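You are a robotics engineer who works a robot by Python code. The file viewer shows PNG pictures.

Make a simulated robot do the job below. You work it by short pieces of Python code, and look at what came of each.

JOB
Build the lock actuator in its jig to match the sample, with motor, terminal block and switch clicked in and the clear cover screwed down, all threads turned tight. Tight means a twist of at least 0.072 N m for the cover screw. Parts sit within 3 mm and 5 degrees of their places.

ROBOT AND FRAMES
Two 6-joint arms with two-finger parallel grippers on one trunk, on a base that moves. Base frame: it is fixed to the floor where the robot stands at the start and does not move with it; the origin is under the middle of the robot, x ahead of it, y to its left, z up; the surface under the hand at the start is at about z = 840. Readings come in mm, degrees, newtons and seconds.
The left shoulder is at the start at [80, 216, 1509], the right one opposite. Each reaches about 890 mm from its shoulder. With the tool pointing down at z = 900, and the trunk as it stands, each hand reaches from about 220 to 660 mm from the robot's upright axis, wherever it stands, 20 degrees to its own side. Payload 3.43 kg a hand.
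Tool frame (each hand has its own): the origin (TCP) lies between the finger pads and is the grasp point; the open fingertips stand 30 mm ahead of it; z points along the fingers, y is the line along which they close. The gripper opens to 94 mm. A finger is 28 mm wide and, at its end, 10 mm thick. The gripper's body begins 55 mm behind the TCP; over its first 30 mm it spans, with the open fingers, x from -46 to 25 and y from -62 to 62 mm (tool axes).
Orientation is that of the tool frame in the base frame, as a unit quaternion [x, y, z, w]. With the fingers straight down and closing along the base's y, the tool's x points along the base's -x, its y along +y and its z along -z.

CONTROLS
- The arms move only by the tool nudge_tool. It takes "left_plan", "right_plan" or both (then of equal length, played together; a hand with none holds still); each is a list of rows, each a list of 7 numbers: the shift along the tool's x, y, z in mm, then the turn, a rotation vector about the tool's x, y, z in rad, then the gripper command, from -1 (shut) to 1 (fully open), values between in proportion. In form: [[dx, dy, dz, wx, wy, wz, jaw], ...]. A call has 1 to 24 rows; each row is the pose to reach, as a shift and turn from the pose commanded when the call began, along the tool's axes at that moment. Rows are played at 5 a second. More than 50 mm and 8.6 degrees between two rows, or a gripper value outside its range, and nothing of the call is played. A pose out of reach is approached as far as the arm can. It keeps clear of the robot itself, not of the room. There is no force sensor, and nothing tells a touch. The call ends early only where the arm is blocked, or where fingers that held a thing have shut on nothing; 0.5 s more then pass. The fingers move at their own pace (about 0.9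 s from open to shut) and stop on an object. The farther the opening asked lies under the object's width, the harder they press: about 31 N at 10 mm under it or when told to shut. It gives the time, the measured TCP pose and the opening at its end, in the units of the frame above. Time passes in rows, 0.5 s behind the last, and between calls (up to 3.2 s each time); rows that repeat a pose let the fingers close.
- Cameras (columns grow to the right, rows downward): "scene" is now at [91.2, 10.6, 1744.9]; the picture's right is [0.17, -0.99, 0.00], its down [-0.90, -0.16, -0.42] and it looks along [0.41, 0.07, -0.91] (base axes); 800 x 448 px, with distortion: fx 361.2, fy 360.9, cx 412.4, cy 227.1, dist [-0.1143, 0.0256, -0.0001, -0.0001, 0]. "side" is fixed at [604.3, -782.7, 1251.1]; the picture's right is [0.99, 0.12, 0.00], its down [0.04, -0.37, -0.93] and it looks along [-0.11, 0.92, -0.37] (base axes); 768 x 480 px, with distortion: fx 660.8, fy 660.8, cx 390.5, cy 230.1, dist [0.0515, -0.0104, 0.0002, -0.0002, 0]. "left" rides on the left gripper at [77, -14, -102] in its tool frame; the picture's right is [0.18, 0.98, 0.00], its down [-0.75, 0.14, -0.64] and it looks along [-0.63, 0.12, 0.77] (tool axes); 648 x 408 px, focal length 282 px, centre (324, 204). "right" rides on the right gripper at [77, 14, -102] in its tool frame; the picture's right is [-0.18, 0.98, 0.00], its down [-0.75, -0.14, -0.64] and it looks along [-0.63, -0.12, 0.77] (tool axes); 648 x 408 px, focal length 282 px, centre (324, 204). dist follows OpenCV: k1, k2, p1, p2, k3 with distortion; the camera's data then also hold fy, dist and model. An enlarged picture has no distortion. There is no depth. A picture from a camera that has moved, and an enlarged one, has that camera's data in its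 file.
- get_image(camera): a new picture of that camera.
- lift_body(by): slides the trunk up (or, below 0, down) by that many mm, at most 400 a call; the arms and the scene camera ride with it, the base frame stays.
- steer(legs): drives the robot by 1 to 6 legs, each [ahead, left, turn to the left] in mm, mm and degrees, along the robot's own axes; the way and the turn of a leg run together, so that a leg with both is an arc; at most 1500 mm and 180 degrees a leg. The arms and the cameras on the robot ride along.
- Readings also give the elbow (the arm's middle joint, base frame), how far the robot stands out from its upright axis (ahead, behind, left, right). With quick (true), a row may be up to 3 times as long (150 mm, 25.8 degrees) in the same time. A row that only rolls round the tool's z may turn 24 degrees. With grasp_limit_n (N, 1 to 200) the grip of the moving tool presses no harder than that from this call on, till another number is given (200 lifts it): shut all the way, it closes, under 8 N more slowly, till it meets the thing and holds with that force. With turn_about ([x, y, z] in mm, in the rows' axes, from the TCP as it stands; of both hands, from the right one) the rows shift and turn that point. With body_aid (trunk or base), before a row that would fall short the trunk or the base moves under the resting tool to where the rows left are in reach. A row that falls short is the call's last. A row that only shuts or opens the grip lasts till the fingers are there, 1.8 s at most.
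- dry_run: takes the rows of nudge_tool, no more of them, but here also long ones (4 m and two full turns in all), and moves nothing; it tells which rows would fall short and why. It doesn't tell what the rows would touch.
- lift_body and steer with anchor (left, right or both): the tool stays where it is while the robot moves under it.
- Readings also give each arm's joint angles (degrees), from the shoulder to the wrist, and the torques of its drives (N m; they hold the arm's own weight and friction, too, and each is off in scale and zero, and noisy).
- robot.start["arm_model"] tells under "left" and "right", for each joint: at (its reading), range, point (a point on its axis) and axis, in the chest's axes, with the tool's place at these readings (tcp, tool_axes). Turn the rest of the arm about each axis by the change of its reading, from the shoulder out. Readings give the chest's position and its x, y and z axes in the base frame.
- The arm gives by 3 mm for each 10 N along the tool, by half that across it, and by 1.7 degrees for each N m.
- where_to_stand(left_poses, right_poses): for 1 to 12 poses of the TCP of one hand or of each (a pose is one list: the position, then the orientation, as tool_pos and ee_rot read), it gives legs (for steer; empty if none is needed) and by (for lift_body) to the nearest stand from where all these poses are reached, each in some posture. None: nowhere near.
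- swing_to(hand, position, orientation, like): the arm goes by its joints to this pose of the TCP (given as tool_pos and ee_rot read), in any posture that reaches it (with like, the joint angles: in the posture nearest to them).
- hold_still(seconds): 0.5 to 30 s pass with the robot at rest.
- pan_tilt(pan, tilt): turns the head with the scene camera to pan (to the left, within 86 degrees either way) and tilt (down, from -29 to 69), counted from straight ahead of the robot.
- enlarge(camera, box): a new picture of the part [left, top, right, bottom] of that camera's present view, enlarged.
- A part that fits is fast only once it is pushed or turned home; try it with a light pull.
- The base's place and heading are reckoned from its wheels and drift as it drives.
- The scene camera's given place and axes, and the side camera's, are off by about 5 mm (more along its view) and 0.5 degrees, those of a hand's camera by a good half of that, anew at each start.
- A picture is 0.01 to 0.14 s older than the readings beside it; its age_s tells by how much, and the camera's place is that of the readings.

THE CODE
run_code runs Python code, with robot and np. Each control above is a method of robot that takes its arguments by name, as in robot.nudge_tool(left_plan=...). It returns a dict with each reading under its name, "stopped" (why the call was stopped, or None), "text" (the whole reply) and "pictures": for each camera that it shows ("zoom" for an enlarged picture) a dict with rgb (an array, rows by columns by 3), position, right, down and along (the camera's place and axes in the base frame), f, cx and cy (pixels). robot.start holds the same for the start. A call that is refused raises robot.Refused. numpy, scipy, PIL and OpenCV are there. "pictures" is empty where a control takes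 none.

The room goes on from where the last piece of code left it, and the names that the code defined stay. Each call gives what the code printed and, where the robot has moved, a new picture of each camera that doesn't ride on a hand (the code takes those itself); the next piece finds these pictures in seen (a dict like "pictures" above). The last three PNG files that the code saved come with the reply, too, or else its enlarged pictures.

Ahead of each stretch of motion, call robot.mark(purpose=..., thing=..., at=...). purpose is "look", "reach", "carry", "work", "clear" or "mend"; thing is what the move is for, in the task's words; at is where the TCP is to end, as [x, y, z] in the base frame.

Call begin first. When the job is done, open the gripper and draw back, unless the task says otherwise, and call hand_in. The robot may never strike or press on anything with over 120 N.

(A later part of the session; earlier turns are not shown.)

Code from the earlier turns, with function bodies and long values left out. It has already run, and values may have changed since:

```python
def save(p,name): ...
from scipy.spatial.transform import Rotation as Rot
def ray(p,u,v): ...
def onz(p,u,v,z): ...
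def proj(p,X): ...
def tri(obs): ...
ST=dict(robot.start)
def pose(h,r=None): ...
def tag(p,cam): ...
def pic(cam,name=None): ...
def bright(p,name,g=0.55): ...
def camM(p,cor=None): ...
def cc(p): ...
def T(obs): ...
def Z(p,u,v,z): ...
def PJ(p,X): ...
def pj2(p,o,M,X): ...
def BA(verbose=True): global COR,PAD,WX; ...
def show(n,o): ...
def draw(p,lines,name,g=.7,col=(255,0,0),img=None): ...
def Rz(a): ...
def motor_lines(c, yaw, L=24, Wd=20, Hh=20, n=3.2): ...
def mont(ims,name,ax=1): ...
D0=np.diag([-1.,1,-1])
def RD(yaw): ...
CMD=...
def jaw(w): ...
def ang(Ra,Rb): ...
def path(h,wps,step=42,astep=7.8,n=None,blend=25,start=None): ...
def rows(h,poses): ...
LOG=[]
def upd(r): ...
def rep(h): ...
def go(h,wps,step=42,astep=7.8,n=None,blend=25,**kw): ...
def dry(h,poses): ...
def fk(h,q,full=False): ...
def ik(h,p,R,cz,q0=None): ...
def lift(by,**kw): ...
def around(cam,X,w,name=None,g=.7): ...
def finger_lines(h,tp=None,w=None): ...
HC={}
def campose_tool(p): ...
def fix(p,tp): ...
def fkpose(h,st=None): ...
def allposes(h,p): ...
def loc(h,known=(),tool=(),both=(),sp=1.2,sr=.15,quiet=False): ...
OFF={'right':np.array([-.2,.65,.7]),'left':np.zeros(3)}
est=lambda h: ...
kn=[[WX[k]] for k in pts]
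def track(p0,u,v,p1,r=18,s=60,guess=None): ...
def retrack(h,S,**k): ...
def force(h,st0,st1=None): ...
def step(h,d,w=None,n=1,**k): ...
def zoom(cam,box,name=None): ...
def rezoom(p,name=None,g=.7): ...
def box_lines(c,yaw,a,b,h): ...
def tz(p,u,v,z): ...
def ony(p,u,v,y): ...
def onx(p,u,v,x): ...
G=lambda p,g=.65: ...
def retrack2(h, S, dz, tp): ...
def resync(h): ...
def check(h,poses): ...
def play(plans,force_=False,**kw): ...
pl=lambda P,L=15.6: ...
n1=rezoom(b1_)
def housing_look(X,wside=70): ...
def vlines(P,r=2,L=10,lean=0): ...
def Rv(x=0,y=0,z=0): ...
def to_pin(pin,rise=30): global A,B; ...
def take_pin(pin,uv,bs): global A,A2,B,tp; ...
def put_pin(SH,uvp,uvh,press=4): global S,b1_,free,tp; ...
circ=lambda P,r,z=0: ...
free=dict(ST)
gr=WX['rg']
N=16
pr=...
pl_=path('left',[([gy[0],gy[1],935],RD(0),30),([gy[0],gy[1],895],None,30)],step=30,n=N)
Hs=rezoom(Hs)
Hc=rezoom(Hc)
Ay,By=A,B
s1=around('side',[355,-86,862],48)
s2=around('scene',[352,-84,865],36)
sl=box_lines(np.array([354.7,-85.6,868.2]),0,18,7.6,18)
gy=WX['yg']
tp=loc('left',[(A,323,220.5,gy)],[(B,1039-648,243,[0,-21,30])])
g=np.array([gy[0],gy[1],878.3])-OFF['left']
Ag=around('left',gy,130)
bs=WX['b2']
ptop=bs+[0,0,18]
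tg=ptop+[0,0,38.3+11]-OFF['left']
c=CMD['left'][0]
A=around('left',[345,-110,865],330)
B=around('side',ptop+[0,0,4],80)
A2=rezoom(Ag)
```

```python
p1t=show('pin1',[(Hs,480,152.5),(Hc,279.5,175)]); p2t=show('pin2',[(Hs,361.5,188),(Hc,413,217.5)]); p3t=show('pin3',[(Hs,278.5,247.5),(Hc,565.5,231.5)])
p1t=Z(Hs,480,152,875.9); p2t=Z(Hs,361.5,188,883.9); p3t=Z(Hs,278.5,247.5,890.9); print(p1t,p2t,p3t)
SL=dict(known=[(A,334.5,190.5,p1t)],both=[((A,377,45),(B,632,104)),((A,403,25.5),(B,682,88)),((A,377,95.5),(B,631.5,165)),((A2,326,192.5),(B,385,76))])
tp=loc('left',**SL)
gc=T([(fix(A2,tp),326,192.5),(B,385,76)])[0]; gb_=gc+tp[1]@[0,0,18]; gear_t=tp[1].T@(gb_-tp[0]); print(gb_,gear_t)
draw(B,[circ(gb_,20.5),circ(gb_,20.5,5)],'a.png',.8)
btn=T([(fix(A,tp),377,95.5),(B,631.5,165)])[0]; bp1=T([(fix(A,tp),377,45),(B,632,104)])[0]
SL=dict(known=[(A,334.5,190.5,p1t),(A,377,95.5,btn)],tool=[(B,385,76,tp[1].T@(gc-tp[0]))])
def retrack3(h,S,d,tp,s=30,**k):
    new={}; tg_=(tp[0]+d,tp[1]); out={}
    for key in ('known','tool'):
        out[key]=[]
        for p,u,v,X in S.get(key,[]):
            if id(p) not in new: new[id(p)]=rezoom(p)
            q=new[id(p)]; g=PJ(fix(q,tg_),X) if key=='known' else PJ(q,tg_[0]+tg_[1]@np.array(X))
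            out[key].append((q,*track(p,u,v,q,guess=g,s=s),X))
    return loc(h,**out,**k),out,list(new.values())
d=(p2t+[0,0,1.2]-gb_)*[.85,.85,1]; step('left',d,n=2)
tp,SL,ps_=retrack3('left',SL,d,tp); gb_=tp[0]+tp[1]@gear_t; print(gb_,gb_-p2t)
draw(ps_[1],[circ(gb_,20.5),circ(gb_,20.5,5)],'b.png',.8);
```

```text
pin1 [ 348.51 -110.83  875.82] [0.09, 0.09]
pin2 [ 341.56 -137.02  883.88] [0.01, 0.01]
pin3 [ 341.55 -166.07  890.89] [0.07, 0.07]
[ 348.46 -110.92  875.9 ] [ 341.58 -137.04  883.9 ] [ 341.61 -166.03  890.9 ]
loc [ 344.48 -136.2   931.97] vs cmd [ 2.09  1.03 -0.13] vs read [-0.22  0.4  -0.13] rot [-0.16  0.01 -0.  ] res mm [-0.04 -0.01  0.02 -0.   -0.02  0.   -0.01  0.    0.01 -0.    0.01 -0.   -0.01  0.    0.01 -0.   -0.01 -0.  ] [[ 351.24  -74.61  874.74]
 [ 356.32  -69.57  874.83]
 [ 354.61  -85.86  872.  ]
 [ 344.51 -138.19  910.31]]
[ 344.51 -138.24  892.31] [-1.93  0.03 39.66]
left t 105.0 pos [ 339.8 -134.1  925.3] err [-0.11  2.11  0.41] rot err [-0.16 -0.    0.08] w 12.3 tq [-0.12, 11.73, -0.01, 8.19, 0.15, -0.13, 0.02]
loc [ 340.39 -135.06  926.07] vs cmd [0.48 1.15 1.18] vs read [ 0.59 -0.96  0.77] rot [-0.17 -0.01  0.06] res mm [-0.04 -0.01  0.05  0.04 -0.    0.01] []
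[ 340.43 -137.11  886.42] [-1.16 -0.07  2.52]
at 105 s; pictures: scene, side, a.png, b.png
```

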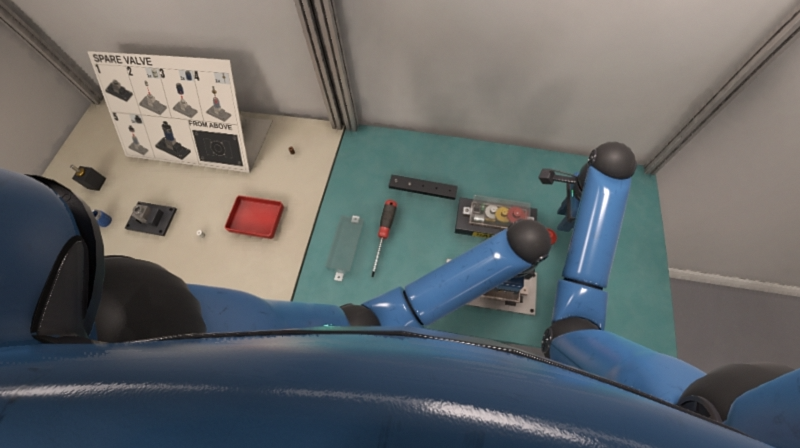

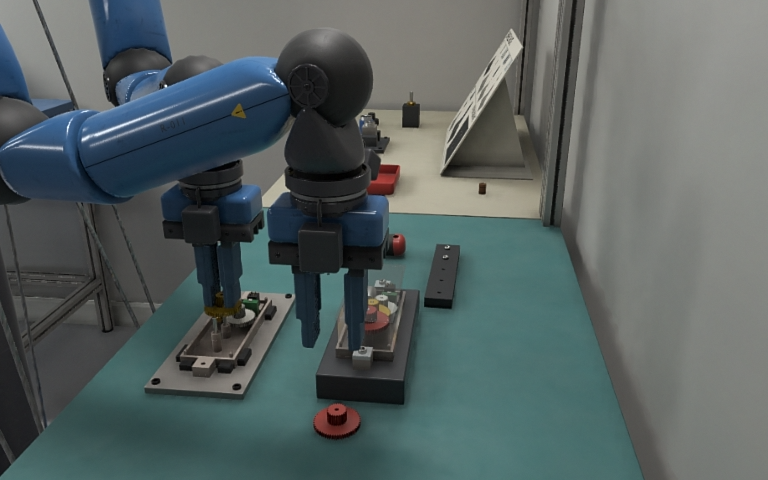

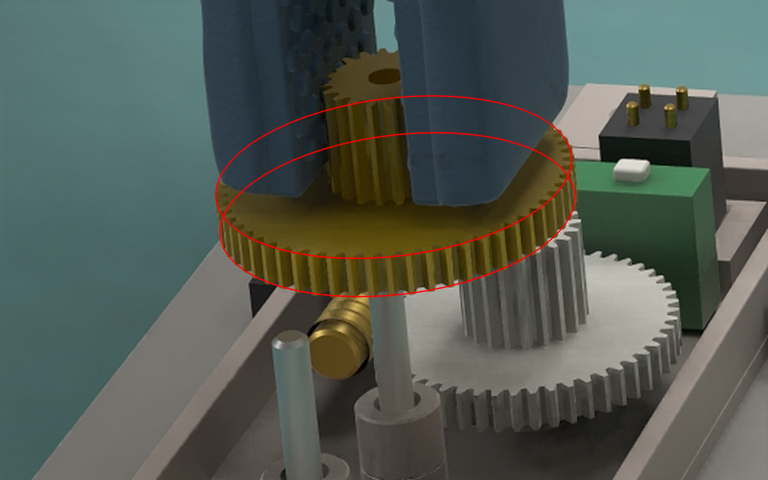

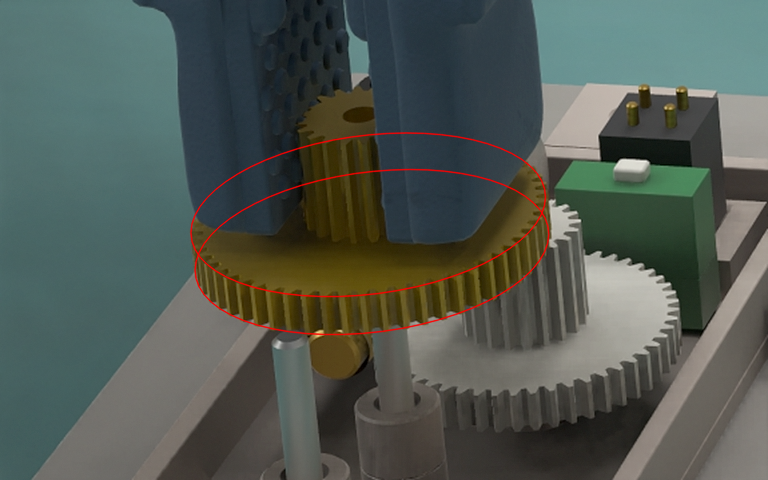

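```python
def gear_on(h,S,ptop,zstop):
    global tp,gb_,ps_,free
    for i in range(3):
        e=ptop-gb_
        if np.linalg.norm(e[:2])<.55: break
        d=np.array([e[0]*.85,e[1]*.85,min(0,e[2]+1.0)]); step(h,d,n=1,quiet=True)
        tp,S,ps_=retrack3(h,S,d,tp); gb_=tp[0]+tp[1]@gear_t; print('offset',gb_-ptop)
    else: return S
    free=dict(ST); c=CMD[h][0]+[e[0]*.8,e[1]*.8,0]; R=CMD[h][1]
    play({h:[[c+[0,0,z],R,0] for z in (e[2]*.6,e[2]-1.2,e[2]-3,e[2]-5)]},quiet=True)
    tp,S,ps_=retrack3(h,S,np.array([0,0,e[2]-4]),tp); gb_=tp[0]+tp[1]@gear_t; f=force(h,free); print('offset',gb_-ptop,f)
    if gb_[2]<ptop[2]-2.7 and f[2]>-7:
        dz=zstop-gb_[2]; step(h,[0,0,dz],n=3,quiet=True)
        tp,S,ps_=retrack3(h,S,np.array([0,0,dz+1]),tp); gb_=tp[0]+tp[1]@gear_t; print('offset',gb_-ptop,force(h,free))
    return S
SL=gear_on('left',SL,p2t,873.5)
draw(ps_[1],[circ(gb_,20.5),circ(gb_,20.5,5)],'b.png',.8); A2=around('left',[347,-118,876],90,'a.png',.9)
```

```text
loc [ 340.72 -135.93  924.36] vs cmd [-0.17  0.22  1.  ] vs read [0.72 0.17 1.46] rot [-0.16 -0.01  0.06] res mm [-0.03 -0.02  0.06  0.03  0.    0.03] []
offset [-0.82 -0.94  0.81]
loc [ 341.73 -135.31  924.04] vs cmd [0.14 0.04 0.68] vs read [ 0.33 -1.31  1.34] rot [-0.17 -0.01  0.06] res mm [-0.03 -0.02  0.03  0.06  0.    0.02] []
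offset [ 0.19 -0.33  0.49]
loc [ 341.36 -135.65  919.05] vs cmd [-0.08 -0.56  1.18] vs read [ 0.06 -0.55  1.65] rot [-0.17 -0.01  0.06] res mm [-0.03 -0.06  0.04  0.08  0.01  0.04] []
offset [-0.19 -0.66 -4.5 ] [-0.08  0.03 -0.56]
loc [ 341.3  -134.93  913.75] vs cmd [-0.14  0.17  1.78] vs read [-0.2   0.07  0.25] rot [-0.16 -0.    0.06] res mm [-0.04 -0.08  0.04  0.07  0.    0.02] []
offset [-0.25  0.07 -9.8 ] [-0.02  0.17 -1.61]
at 108 s; pictures: scene, side, b.png, a.png
```

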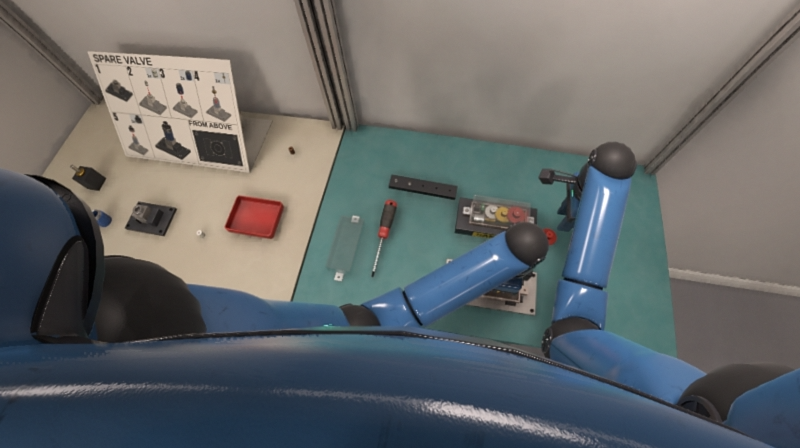

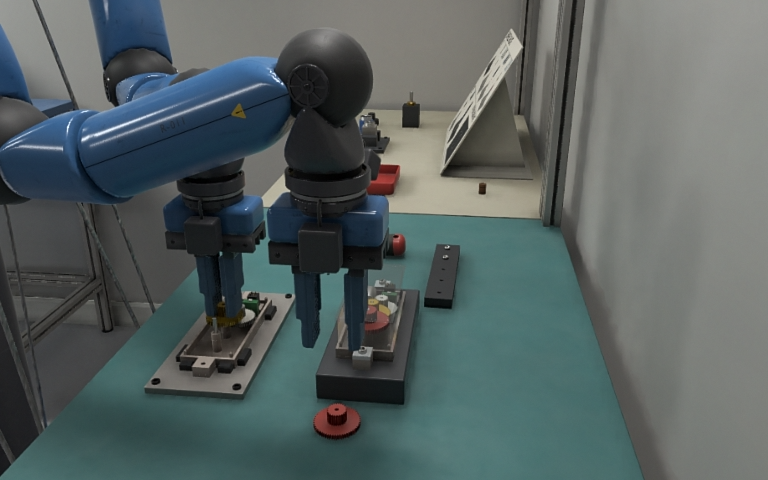

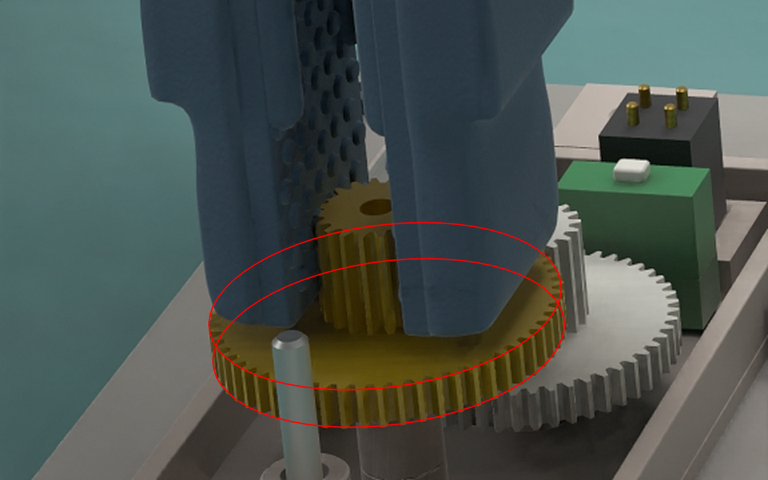

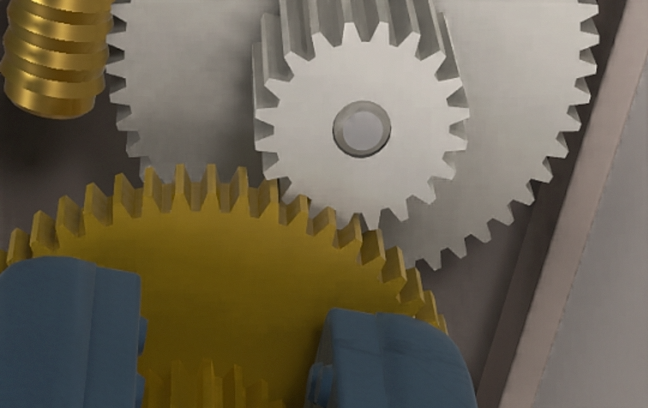

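```python
d=np.array([0,0,-9.2]); step('left',d,n=3)
tp,SL,ps_=retrack3('left',SL,d+[0,0,1],tp); gb_=tp[0]+tp[1]@gear_t; print(gb_,force('left',free))
bright(ps_[1],'b.png'); A2=around('left',[347,-95,868],200,'a.png',.9)
Af=fix(A2,tp); tpY=tp; AY=A2
```

```text
left t 109.0 pos [ 341.5 -134.9  903.7] err [0.06 0.2  0.93] rot err [-0.16 -0.16  0.08] w 12.3 tq [0.03, 10.03, 0.03, 6.36, 0.2, -0.07, -0.08]
weak match 0.41 (376.15053602821854, 206.71579350235686)
loc [ 341.61 -136.05  902.25] vs cmd [ 0.18 -0.96 -0.52] vs read [ 0.11 -1.15 -1.45] rot [-0.15 -0.17  0.04] res mm [-0.12  0.25  0.25 -0.24  0.08 -0.1 ] []
[ 341.77 -138.09  862.6 ] [-0.08 -0.12 -4.75]
at 109 s; pictures: scene, side, b.png, a.png
```

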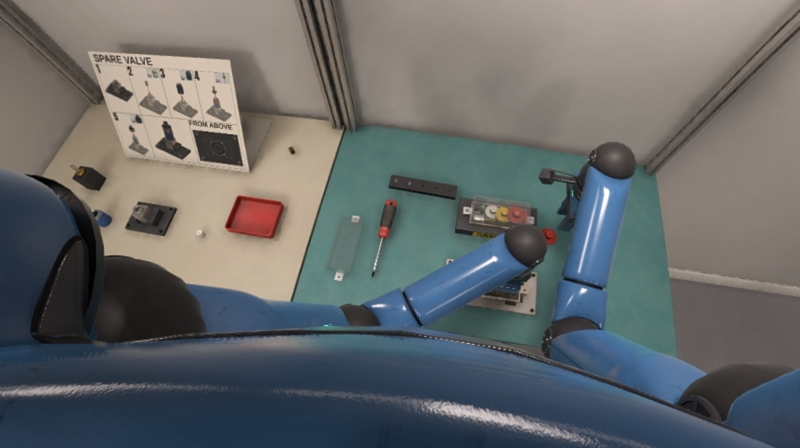

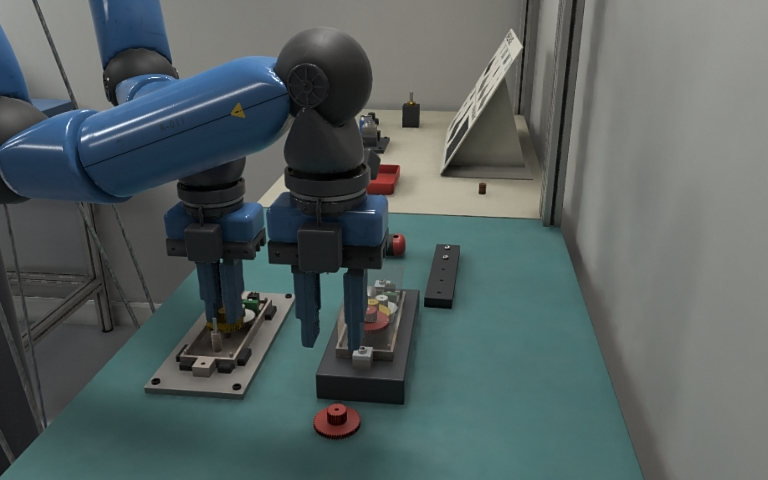

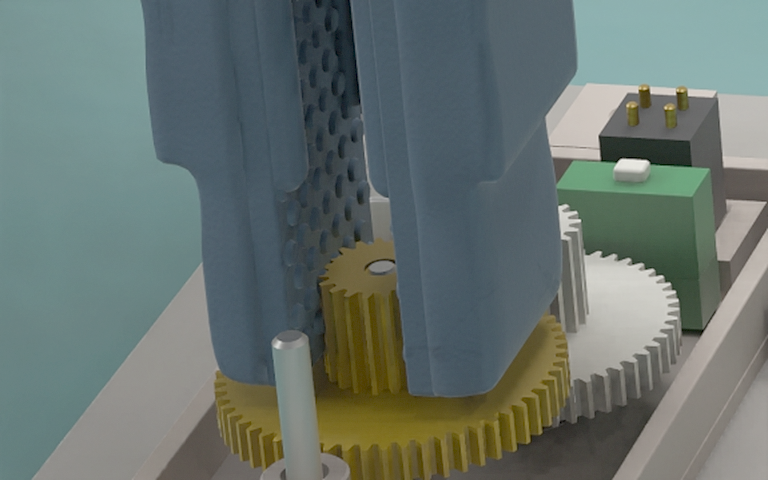

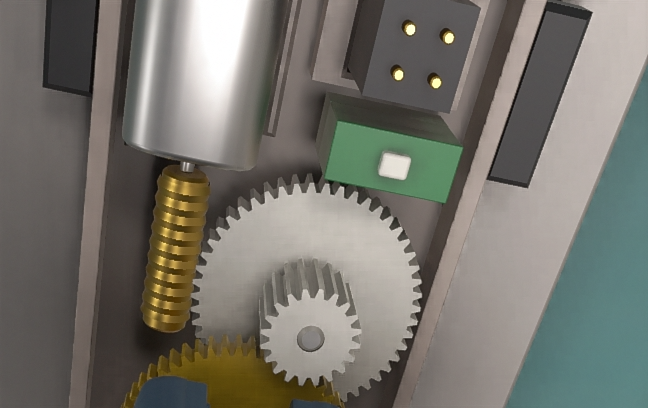

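```python
Bq=ps_[1]
KN={'bp1':np.array([351.24,-74.61,874.74]),'bp2':np.array([356.32,-69.57,874.83]),'bp3':np.array([351.24,-69.6,874.8]),'bp4':np.array([356.32,-74.6,874.8]),'p1':p1t,'p2':p2t,'p3':p3t}
tp=loc('left',[(AY,398,73,KN['bp1']),(AY,447,37,KN['bp2']),(AY,410,28,KN['bp3']),(AY,434,82.5,KN['bp4']),(AY,310.5,338.5,p1t)],[(Bq,380,266,SL['tool'][0][3])])
print('gear bottom',tp[0]+tp[1]@gear_t)
Af=fix(AY,tp)
show('sw -x+y',[(Af,338,119),(Bq,571,161)]);show('sw +x+y',[(Af,463,146),(Bq,711,168)]);show('sw +x-y',[(Af,446,203),(Bq,694,195)]);print(Z(Af,325,179,869.8))
print('block corners',Z(Af,354,90,871.9),Z(Af,452,112,871.9))
print('motor',Z(Af,256,168,861),Z(Af,188,163,861))
print('switch bottom',Z(Af,328,93,851.6))
def Rtilt(th,al):
    # closing axis at angle th from base x, hand leaning toward +w by al
    u=np.array([np.cos(np.radians(th)),np.sin(np.radians(th)),0])
    return Rot.from_rotvec(-u*np.radians(al)).as_matrix()@RD(th-90)
Rt=Rtilt(25,40); print(Rt, Rt@[14,0,30],Rt@[-14,0,30])
X=np.array([354.6,-85.8,870])-Rt@[14,0,30]; print(X,ik('left',X,Rt,1438), X+Rt@HC['left'][0])
```

```text
loc [ 341.11 -135.06  905.84] vs cmd [-0.33  0.03  3.07] vs read [-0.39 -0.16  2.14] rot [-0.15 -0.17  0.05] res mm [-0.09  0.05  0.12  0.01 -0.1   0.07  0.14 -0.11 -0.01 -0.01  0.07  0.02] []
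gear bottom [ 341.26 -137.11  866.19]
sw -x+y [345.51 -82.1  870.06] [0.23, 0.23]
sw +x+y [363.73 -82.06 870.21] [0.01, 0.01]
sw +x-y [363.87 -89.67 870.34] [0.01, 0.01]
[345.91 -89.88 869.8 ]
block corners [346.68 -77.92 871.9 ] [360.38 -78.01 871.9 ]
motor [336.55 -92.41 861.  ] [326.37 -93.6  861.  ]
switch bottom [345.93 -82.24 851.6 ]
[[-0.32  0.91  0.27]
 [ 0.69  0.42 -0.58]
 [-0.64  0.   -0.77]] [  3.62  -7.76 -31.98] [ 12.68 -27.2  -13.98]
[350.98 -78.04 901.98] (array([-39.02, -12.52,   0.  , 106.06,  19.4 , -58.04, -31.02]), 0.0) [283.79  30.97 931.31]
at 109 s; pictures: none, as the robot has not moved
```

```python
c=CMD['left'][0]+[0,0,1]
robot.mark(purpose='clear',thing='yellow gear',at=[341,-135,925])
play({'left':[[c,RD(-90),0],[c,RD(-90),20]]},quiet=True)
robot.mark(purpose='mend',thing='switch',at=[351,-78,900.5])
uu=np.array([np.cos(np.radians(25)),np.sin(np.radians(25)),0]); ww=np.array([-uu[1],uu[0],0]); swt=np.array([354.7,-85.9,870.15]); VT=np.array([14,0,30.])
OFF['left']=np.array([0,.2,1.])
tg=swt-.5*ww+[0,0,6.5]-Rt@VT-OFF['left']
go('left',[(c+[0,0,22],None,None),(tg+[0,0,11],Rt,9),(tg,None,9)],step=14,astep=7.5,blend=7)
A=around('left',[350,-75,868],260); B=around('side',swt+[0,0,3],64); allposes('left',A)
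draw(fix(A,est('left')),kn+[[v] for v in KN.values()],'a.png');draw(B,finger_lines('left',est('left')),'b.png',.7);
```

```text
left t 112.3 pos [351.5 -77.7 908.9] err [0.21 1.1  1.27] rot err [-0.16  0.06  0.08] w 10.1 tq [0.13, 4.76, -0.45, 8.7, 0.45, 0.5, -0.07]
  cmd [351.29 -78.8  907.63] [0. 0. 0.]
  read [351.5 -77.7 908.9] [-0.16  0.06  0.08]
  cam [350.49 -79.43 910.3 ] [-0.25  0.05  0.15]
  fk [350.   -77.7  908.39] [-0.06  0.05  0.08]
at 112 s; pictures: scene, side, a.png, b.png
```

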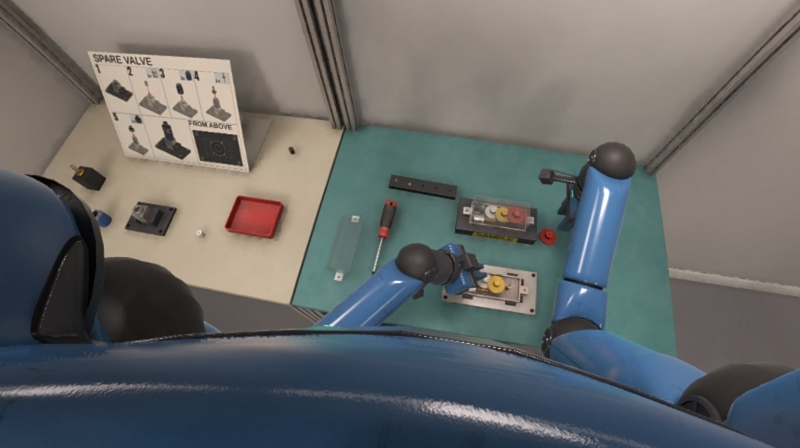

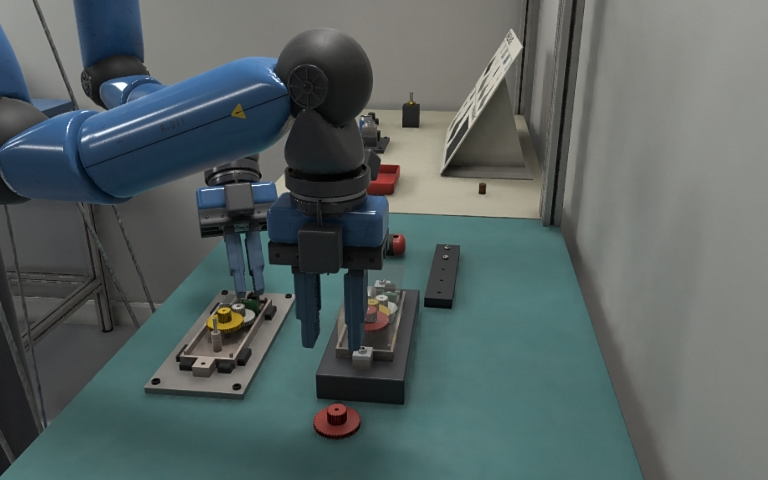

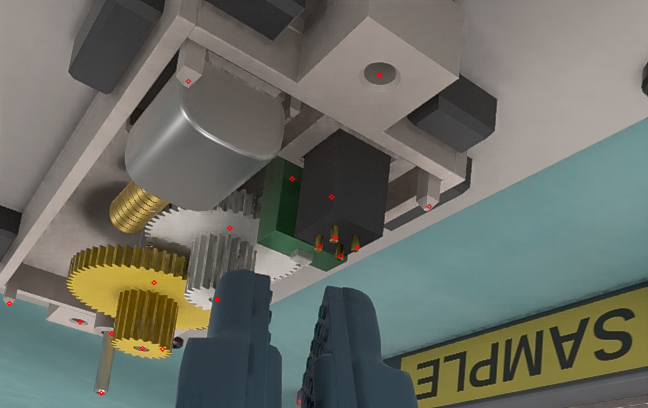

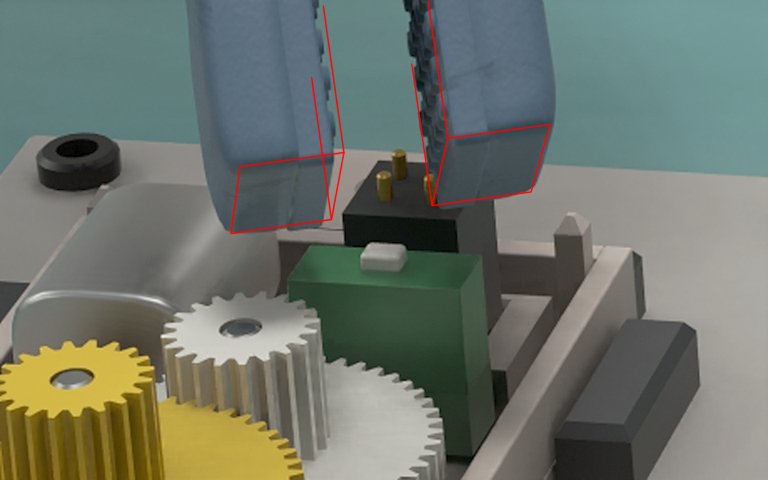

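```python
hs=np.array([-.35,.2,0])
SL=dict(known=[(A,379,73,WX['earL']+hs),(A,334.5,238.5,KN['bp3']),(A,429,206,WX['postFL']+hs),(A,141,348,p2t),(A,188,82,WX['postNL']+hs)])
tp=loc('left',**SL); vt=tp[0]+tp[1]@VT; print('V tip',vt,(vt-swt)@uu,(vt-swt)@ww)
SL['tool']=[(B,447,139,np.array([-14,5.9,30]))]
o,d_=ray(cc(B),447,139); X=tp[0]+tp[1]@SL['tool'][0][3]; X=o+d_*((X-o)@d_); SL['tool']=[(B,447,139,tp[1].T@(X-tp[0]))]
B0=B; free=dict(ST)
def swstate():
    global B
    B=rezoom(B0); a=np.array(track(B0,470,372,B,r=22,s=25))-[470,372]; b=np.array(track(B0,572,232,B,s=30))-[572,232]; c=np.array(track(B0,72,378,B,s=30))-[72,378]
    print('switch px',a,'post px',b,'yellow px',c)
d=swt-.5*ww-vt; c=CMD['left'][0]+d
play({'left':[[c+[0,0,3],Rt,9],[c,Rt,9],[c+[0,0,-1.5],Rt,9],[c+[0,0,-3]-.4*ww,Rt,9]]})
tp,SL,ps_=retrack3('left',SL,d+[0,0,-1],tp); vt=tp[0]+tp[1]@VT; print('V tip',vt,(vt-swt)@uu,(vt-swt)@ww,force('left',free)); swstate()
mont([G(ps_[0]),G(B)],'a.png')
```

```text
loc [351.29 -78.53 908.44] vs cmd [-0.01  0.26  0.81] vs read [-0.21 -0.83 -0.46] rot [-0.14  0.03  0.13] res mm [ 0.02  0.21  0.06  0.01 -0.1   0.04  0.15 -0.02 -0.15 -0.3 ] []
V tip [354.91 -86.36 876.48] -0.005089282667399462 -0.5036479782190073
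left t 113.1 pos [352.3 -78.9 901.9] err [0.83 0.25 3.6 ] rot err [-0.24 -0.07  0.04] w 10.1 tq [0.57, 3.42, -0.23, 5.5, 0.19, 0.17, -0.03]
weak match 0.76 (334.5, 238.5)
weak match 0.78 (429, 206)
loc [351.6  -78.62 901.72] vs cmd [0.13 0.53 3.42] vs read [-0.7   0.28 -0.18] rot [-0.11 -0.16  0.09] res mm [ 0.06 -0.06 -0.05  0.47 -0.06  0.3   0.18 -0.24 -0.19 -0.43 -0.05  0.02] []
V tip [355.31 -86.43 869.77] 0.33177843056418516 -0.7433741121719643 [ 2.49 -3.24 -8.57]
switch px [ 0.34 -0.06] post px [0.34 0.18] yellow px [0.23 0.6 ]
at 113 s; pictures: scene, side, a.png
```

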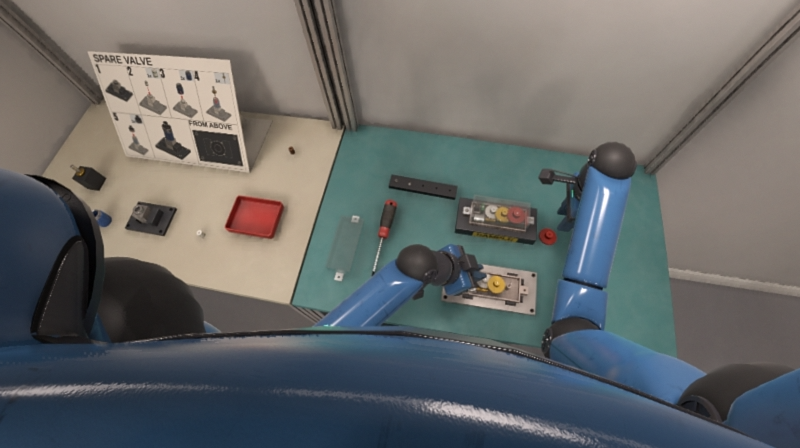

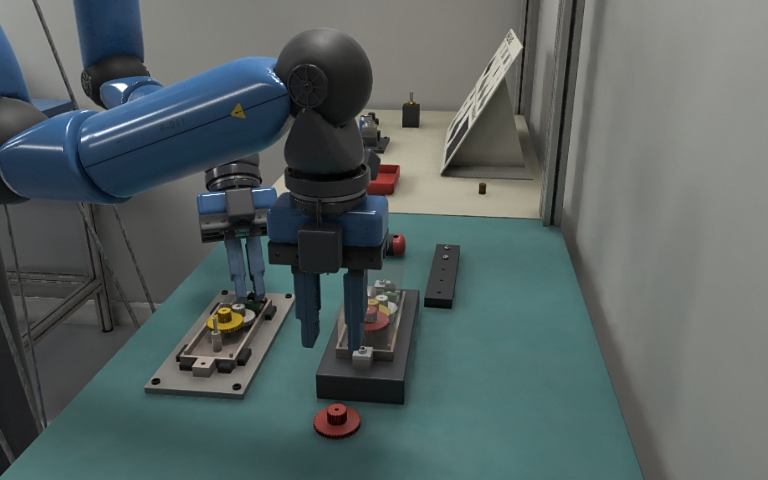

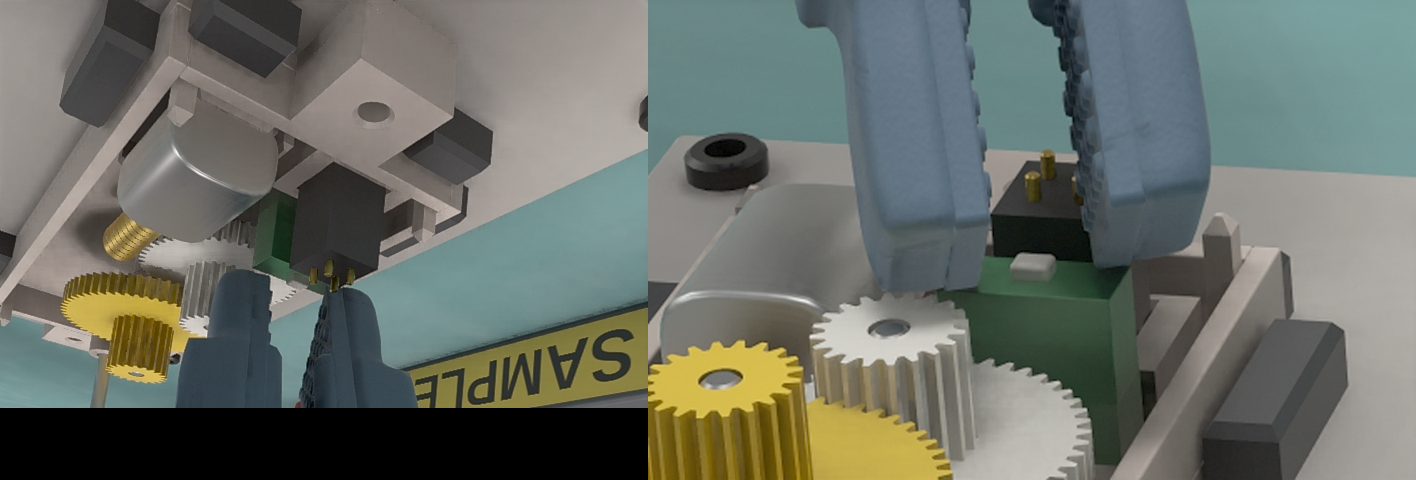

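```python
c=CMD['left'][0]; e=np.array([0,0,-5.4])-1.3*ww
play({'left':[[c+e*k,Rt,9] for k in (.5,1,1)]})
def swstate():
    global B
    B=rezoom(B0); a=np.array(track(B0,384,258,B,r=22,s=30))-[384,258]; b=np.array(track(B0,399,160,B,r=12,s=25))-[399,160]; c=np.array(track(B0,72,378,B,s=30))-[72,378]
    print('switch px',a,'block px',b,'yellow px',c)
tp,SL,ps_=retrack3('left',SL,np.zeros(3),tp); vt=tp[0]+tp[1]@VT; print('V tip',vt,(vt-swt)@uu,(vt-swt)@ww,force('left',free)); swstate()
print('button top now',ony(B,386,261,-85.9),'when latched',ony(n1,376.5,248.5,-85.9),'raised',ony(B0,384.5,250,-85.9))
mont([G(n1),G(B)],'a.png')
```

```text
left t 113.8 pos [352.2 -79.2 901.5] err [0.18 1.13 8.6 ] rot err [-0.49 -0.59  0.21] w 10.1 tq [-1.35, 1.0, -0.37, 0.69, 0.04, -0.84, 0.04]
weak match 0.62 (329.7074946913381, 269.04185813771926)
loc [351.37 -78.74 901.2 ] vs cmd [-0.65  1.6   8.3 ] vs read [-0.83  0.46 -0.3 ] rot [-0.38 -0.7   0.23] res mm [ 0.06 -0.12 -0.05  0.51 -0.03  0.52  0.08 -0.21 -0.16 -0.42 -0.08 -0.01] []
V tip [355.4  -86.69 869.32] 0.30519983692326713 -1.0101762982979163 [  3.11  -9.13 -21.44]
switch px [ 1.99 12.38] block px [1.45 1.86] yellow px [1.44 2.19]
button top now [354.81 -85.9  870.83] when latched [355.1 -85.9 870.8] raised [354.75 -85.9  872.08]
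at 114 s; pictures: scene, side, a.png
```

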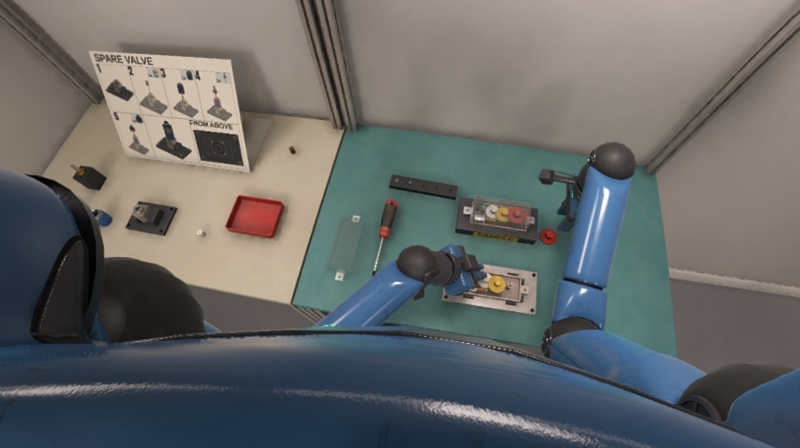

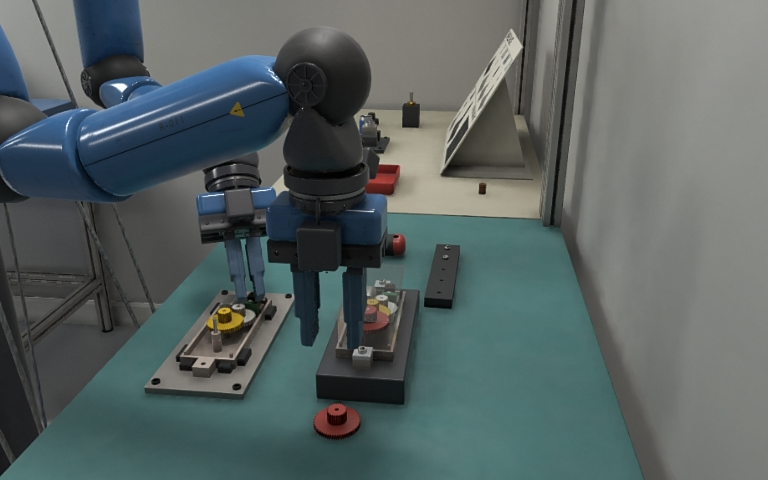

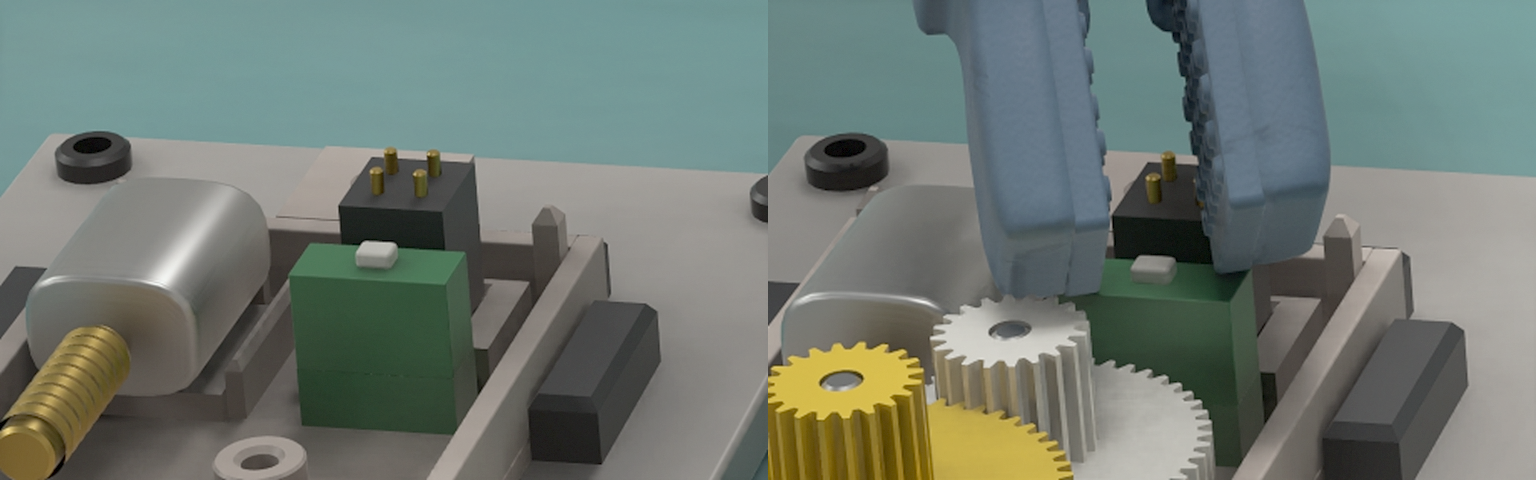

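```python
off=np.array([0,.4,1.1]); base=swt-.5*ww-Rt@VT-off; zc=lambda z: base+[0.15,-.15,z-swt[2]]
play({'left':[[zc(867),Rt,9],[zc(871.2),Rt,9],[zc(871.2),Rt,24],[zc(868.5),Rt,24],[zc(866.4),Rt,24]]})
SL['tool']=[]
tp,SL,ps_=retrack3('left',SL,np.array([0,0,-3.]),(tp[0],Rt)); vt=tp[0]+tp[1]@VT; print('V tip',vt,(vt-swt)@uu,(vt-swt)@ww,force('left',free)); swstate()
mont([G(ps_[0]),draw(B,finger_lines('left',tp),None)],'a.png'); print(ST['robot x, y, heading'],ST['right_tool_pos'])
```

```text
left t 115.6 pos [351.2 -78.5 898.6] err [-0.24  0.65  1.32] rot err [0.21 0.25 0.14] w 24.5 tq [-0.21, 5.68, -0.15, 8.36, 0.52, 0.59, -0.04]
weak match 0.53 (330.16513530355064, 271.3511453818391)
weak match 0.58 (135.81689899192034, 374.9224149134838)
loc [351.23 -78.67 899.32] vs cmd [-0.22  0.48  2.04] vs read [ 0.03 -0.17  0.72] rot [0.19 0.17 0.32] res mm [ 0.06 -0.28 -0.07  0.66 -0.23  0.27  5.32  0.02 -0.12 -0.63] []
V tip [354.79 -86.3  867.3 ] -0.08629297422136853 -0.4010516601312977 [ 0.98 -2.25 -1.67]
switch px [ 2.05 11.35] block px [0.62 1.84] yellow px [0.8  2.31]
[1.5, 3.5, -0.1] [496.7, -268.0, 964.7]
at 116 s; pictures: scene, side, a.png
```

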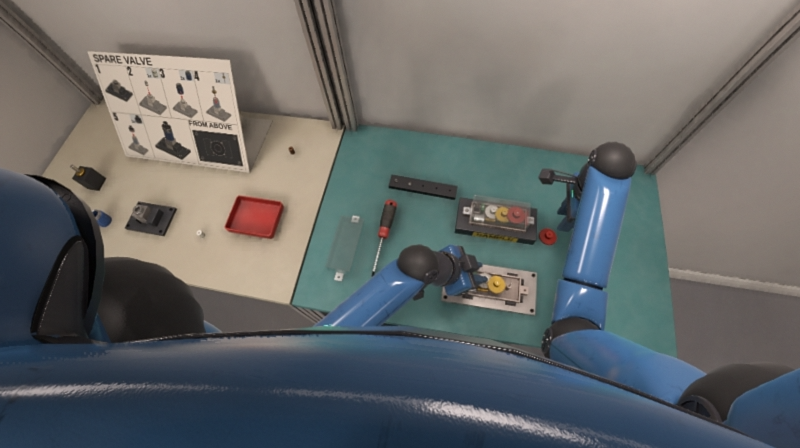

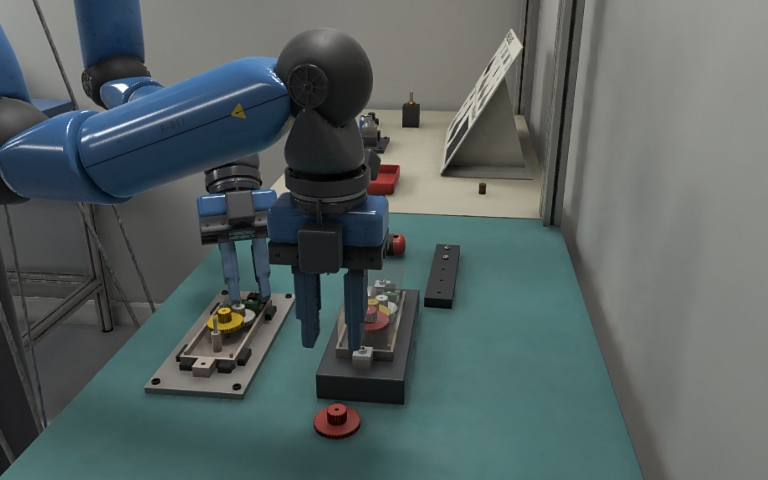

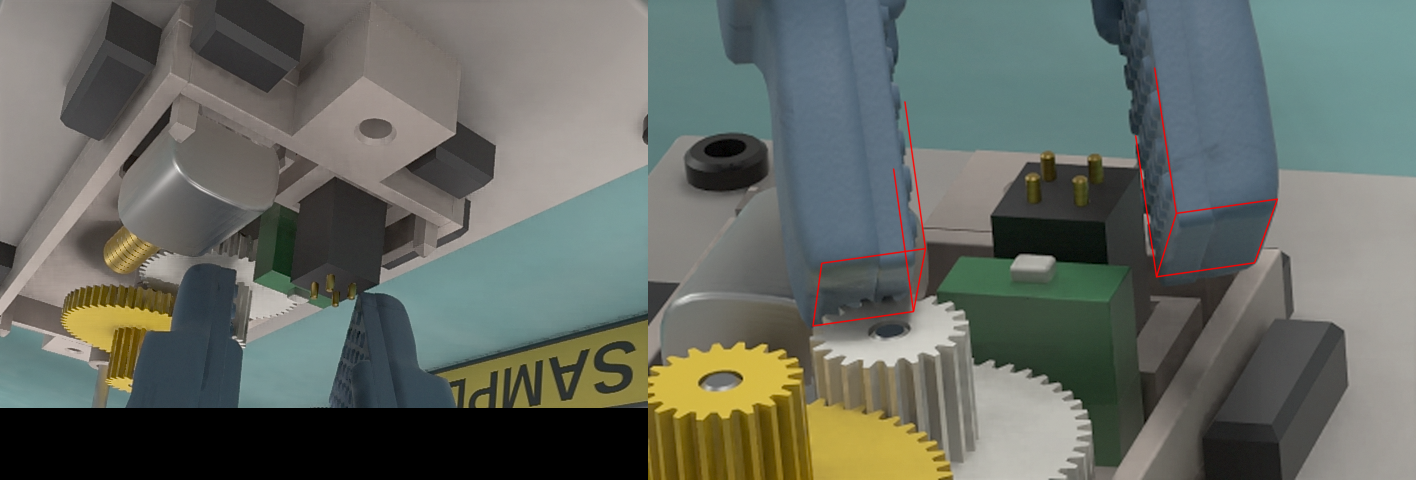

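```python
c=CMD['left'][0]
play({'left':[[c,Rt,0]]},grasp_limit_n=8); swstate(); b1_=B
if ST['left_width']>15:
    play({'left':[[c+[0,0,1.3],Rt,0],[c+[0,0,2.6],Rt,0]]}); swstate(); print('finger px',np.array(track(b1_,570,215,B,s=40))-[570,215],force('left',free))
mont([G(b1_),G(B)],'a.png')
```

```text
left t 116.6 pos [351.5 -78.3 898.2] err [0.06 0.85 0.92] rot err [-0.38  0.19  0.1 ] w 18.7 tq [0.2, 4.99, -0.27, 8.45, 0.5, 0.41, -0.02]
switch px [ 2.23 11.45] block px [0.74 1.82] yellow px [0.84 2.33]
left t 117.2 pos [351.2 -78.9 900. ] err [-0.24  0.25  0.12] rot err [-0.2   0.08  0.17] w 18.6 tq [0.05, 5.25, -0.18, 8.71, 0.55, 0.47, -0.02]
switch px [-2.05 -6.43] block px [-1.37  1.81] yellow px [-2.06  2.56]
finger px [ -4.9  -18.07] [-0.19 -0.56 -0.  ]
at 117 s; pictures: scene, side, a.png
```

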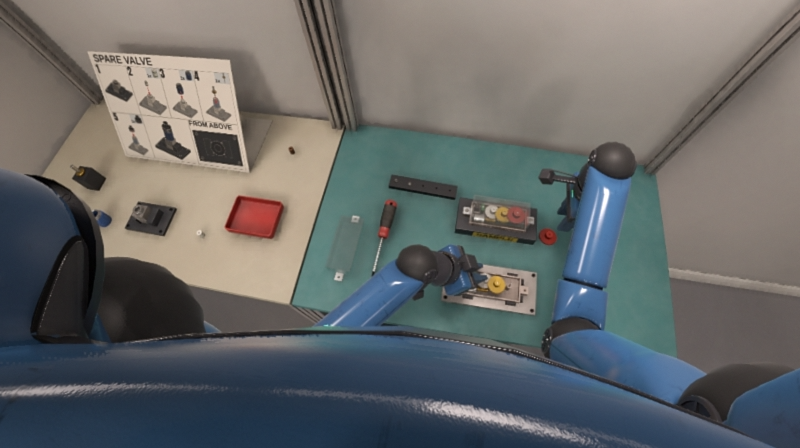

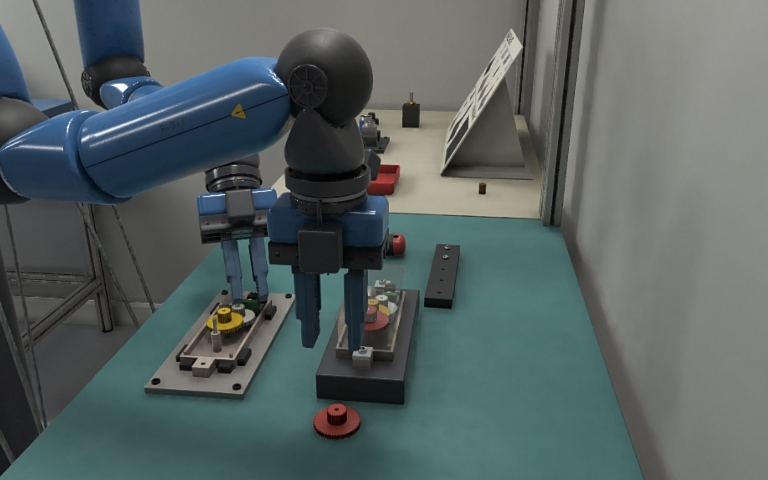

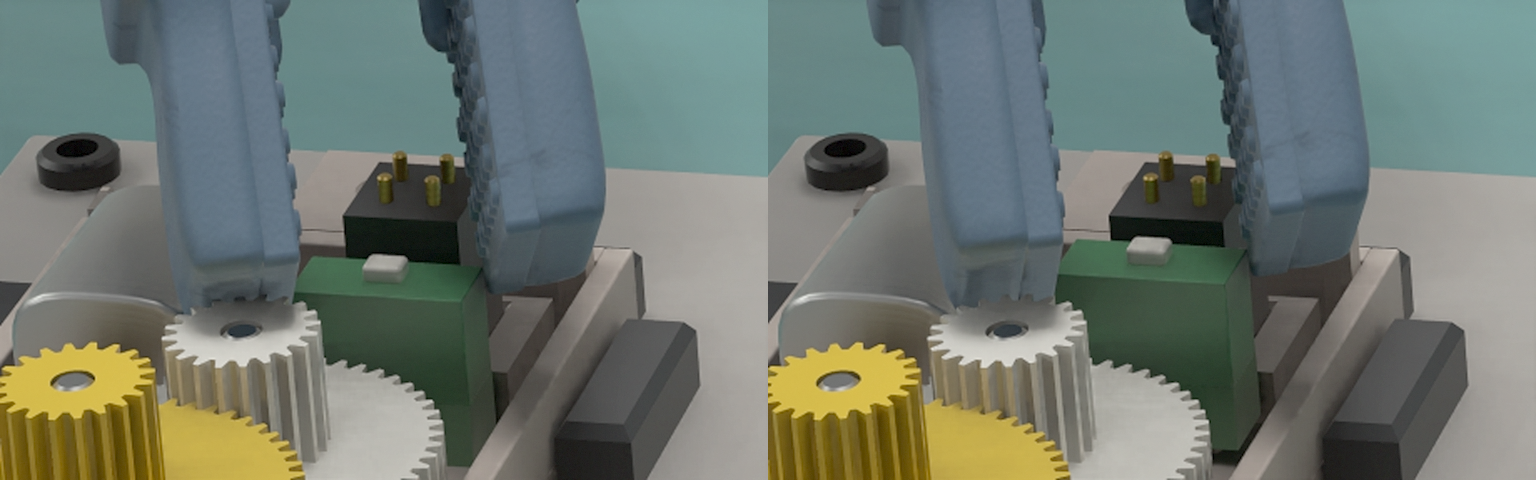

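```python
c=CMD['left'][0]
play({'left':[[c,Rt,0],[c+[0,0,1],Rt,0]]},grasp_limit_n=18); swstate()
if ST['left_width']>16:
    b1_=B
    play({'left':[[c+[0,0,z],Rt,0] for z in (3.5,7,10)]})
    B=rezoom(B0); print('finger px',np.array(track(b1_,565,190,B,s=90))-[565,190],'switch',np.array(track(b1_,381,243,B,s=90))-[381,243])
A=rezoom(A); draw(fix(A,est('left')),kn+[[v] for v in KN.values()],'b.png')
mont([G(b1_),G(B)],'a.png')
```

```text
left t 117.8 pos [351.  -79.4 901.1] err [-0.44 -0.25  0.22] rot err [-0.23  0.23  0.12] w 18.2 tq [-0.08, 5.28, -0.09, 8.52, 0.46, 0.52, -0.02]
switch px [ -1.24 -12.43] block px [-1.32  1.82] yellow px [-2.05  2.55]
left t 118.9 pos [351.3 -79.8 910.7] err [-0.14 -0.65  0.82] rot err [-0.23  0.23  0.12] w 18.2 tq [0.37, 5.76, -0.05, 8.33, 0.6, 0.57, -0.07]
weak match 0.73 (381, 243)
finger px [-11.54 -78.7 ] switch [-12.99 -79.09]
at 119 s; pictures: scene, side, b.png, a.png
```

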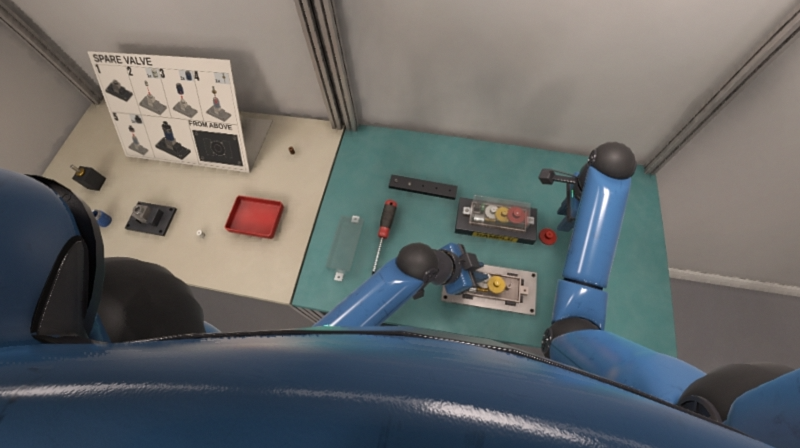

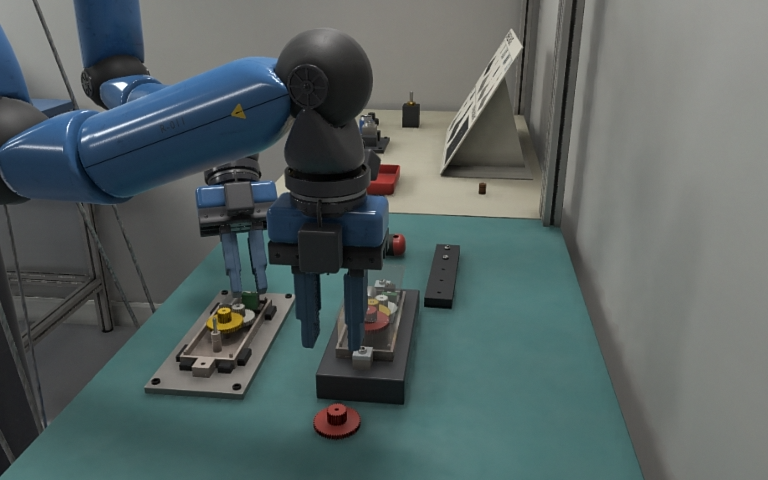

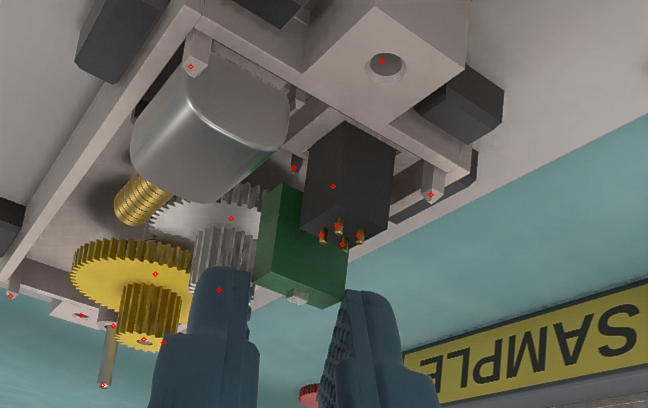

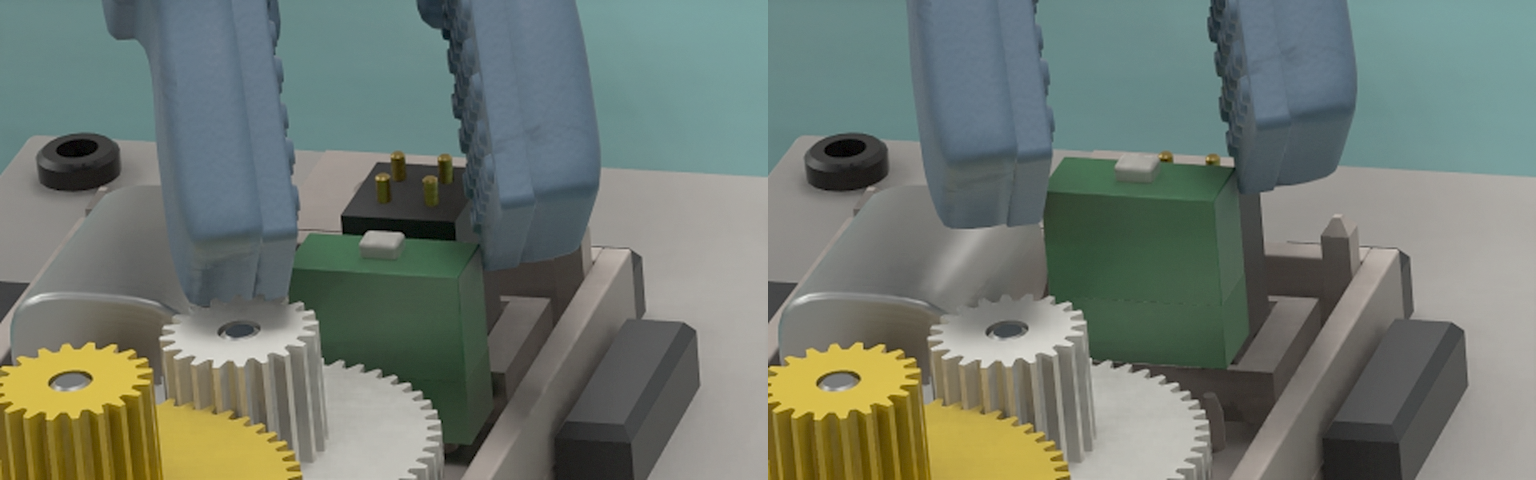

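```python
A2=around('left',[352,-82,868],125); Bz=around('side',[355,-86,868],56)
bright(A2,'a.png',.55); bright(Bz,'b.png',.55)
```

```text
at 119 s; pictures: a.png, b.png
```

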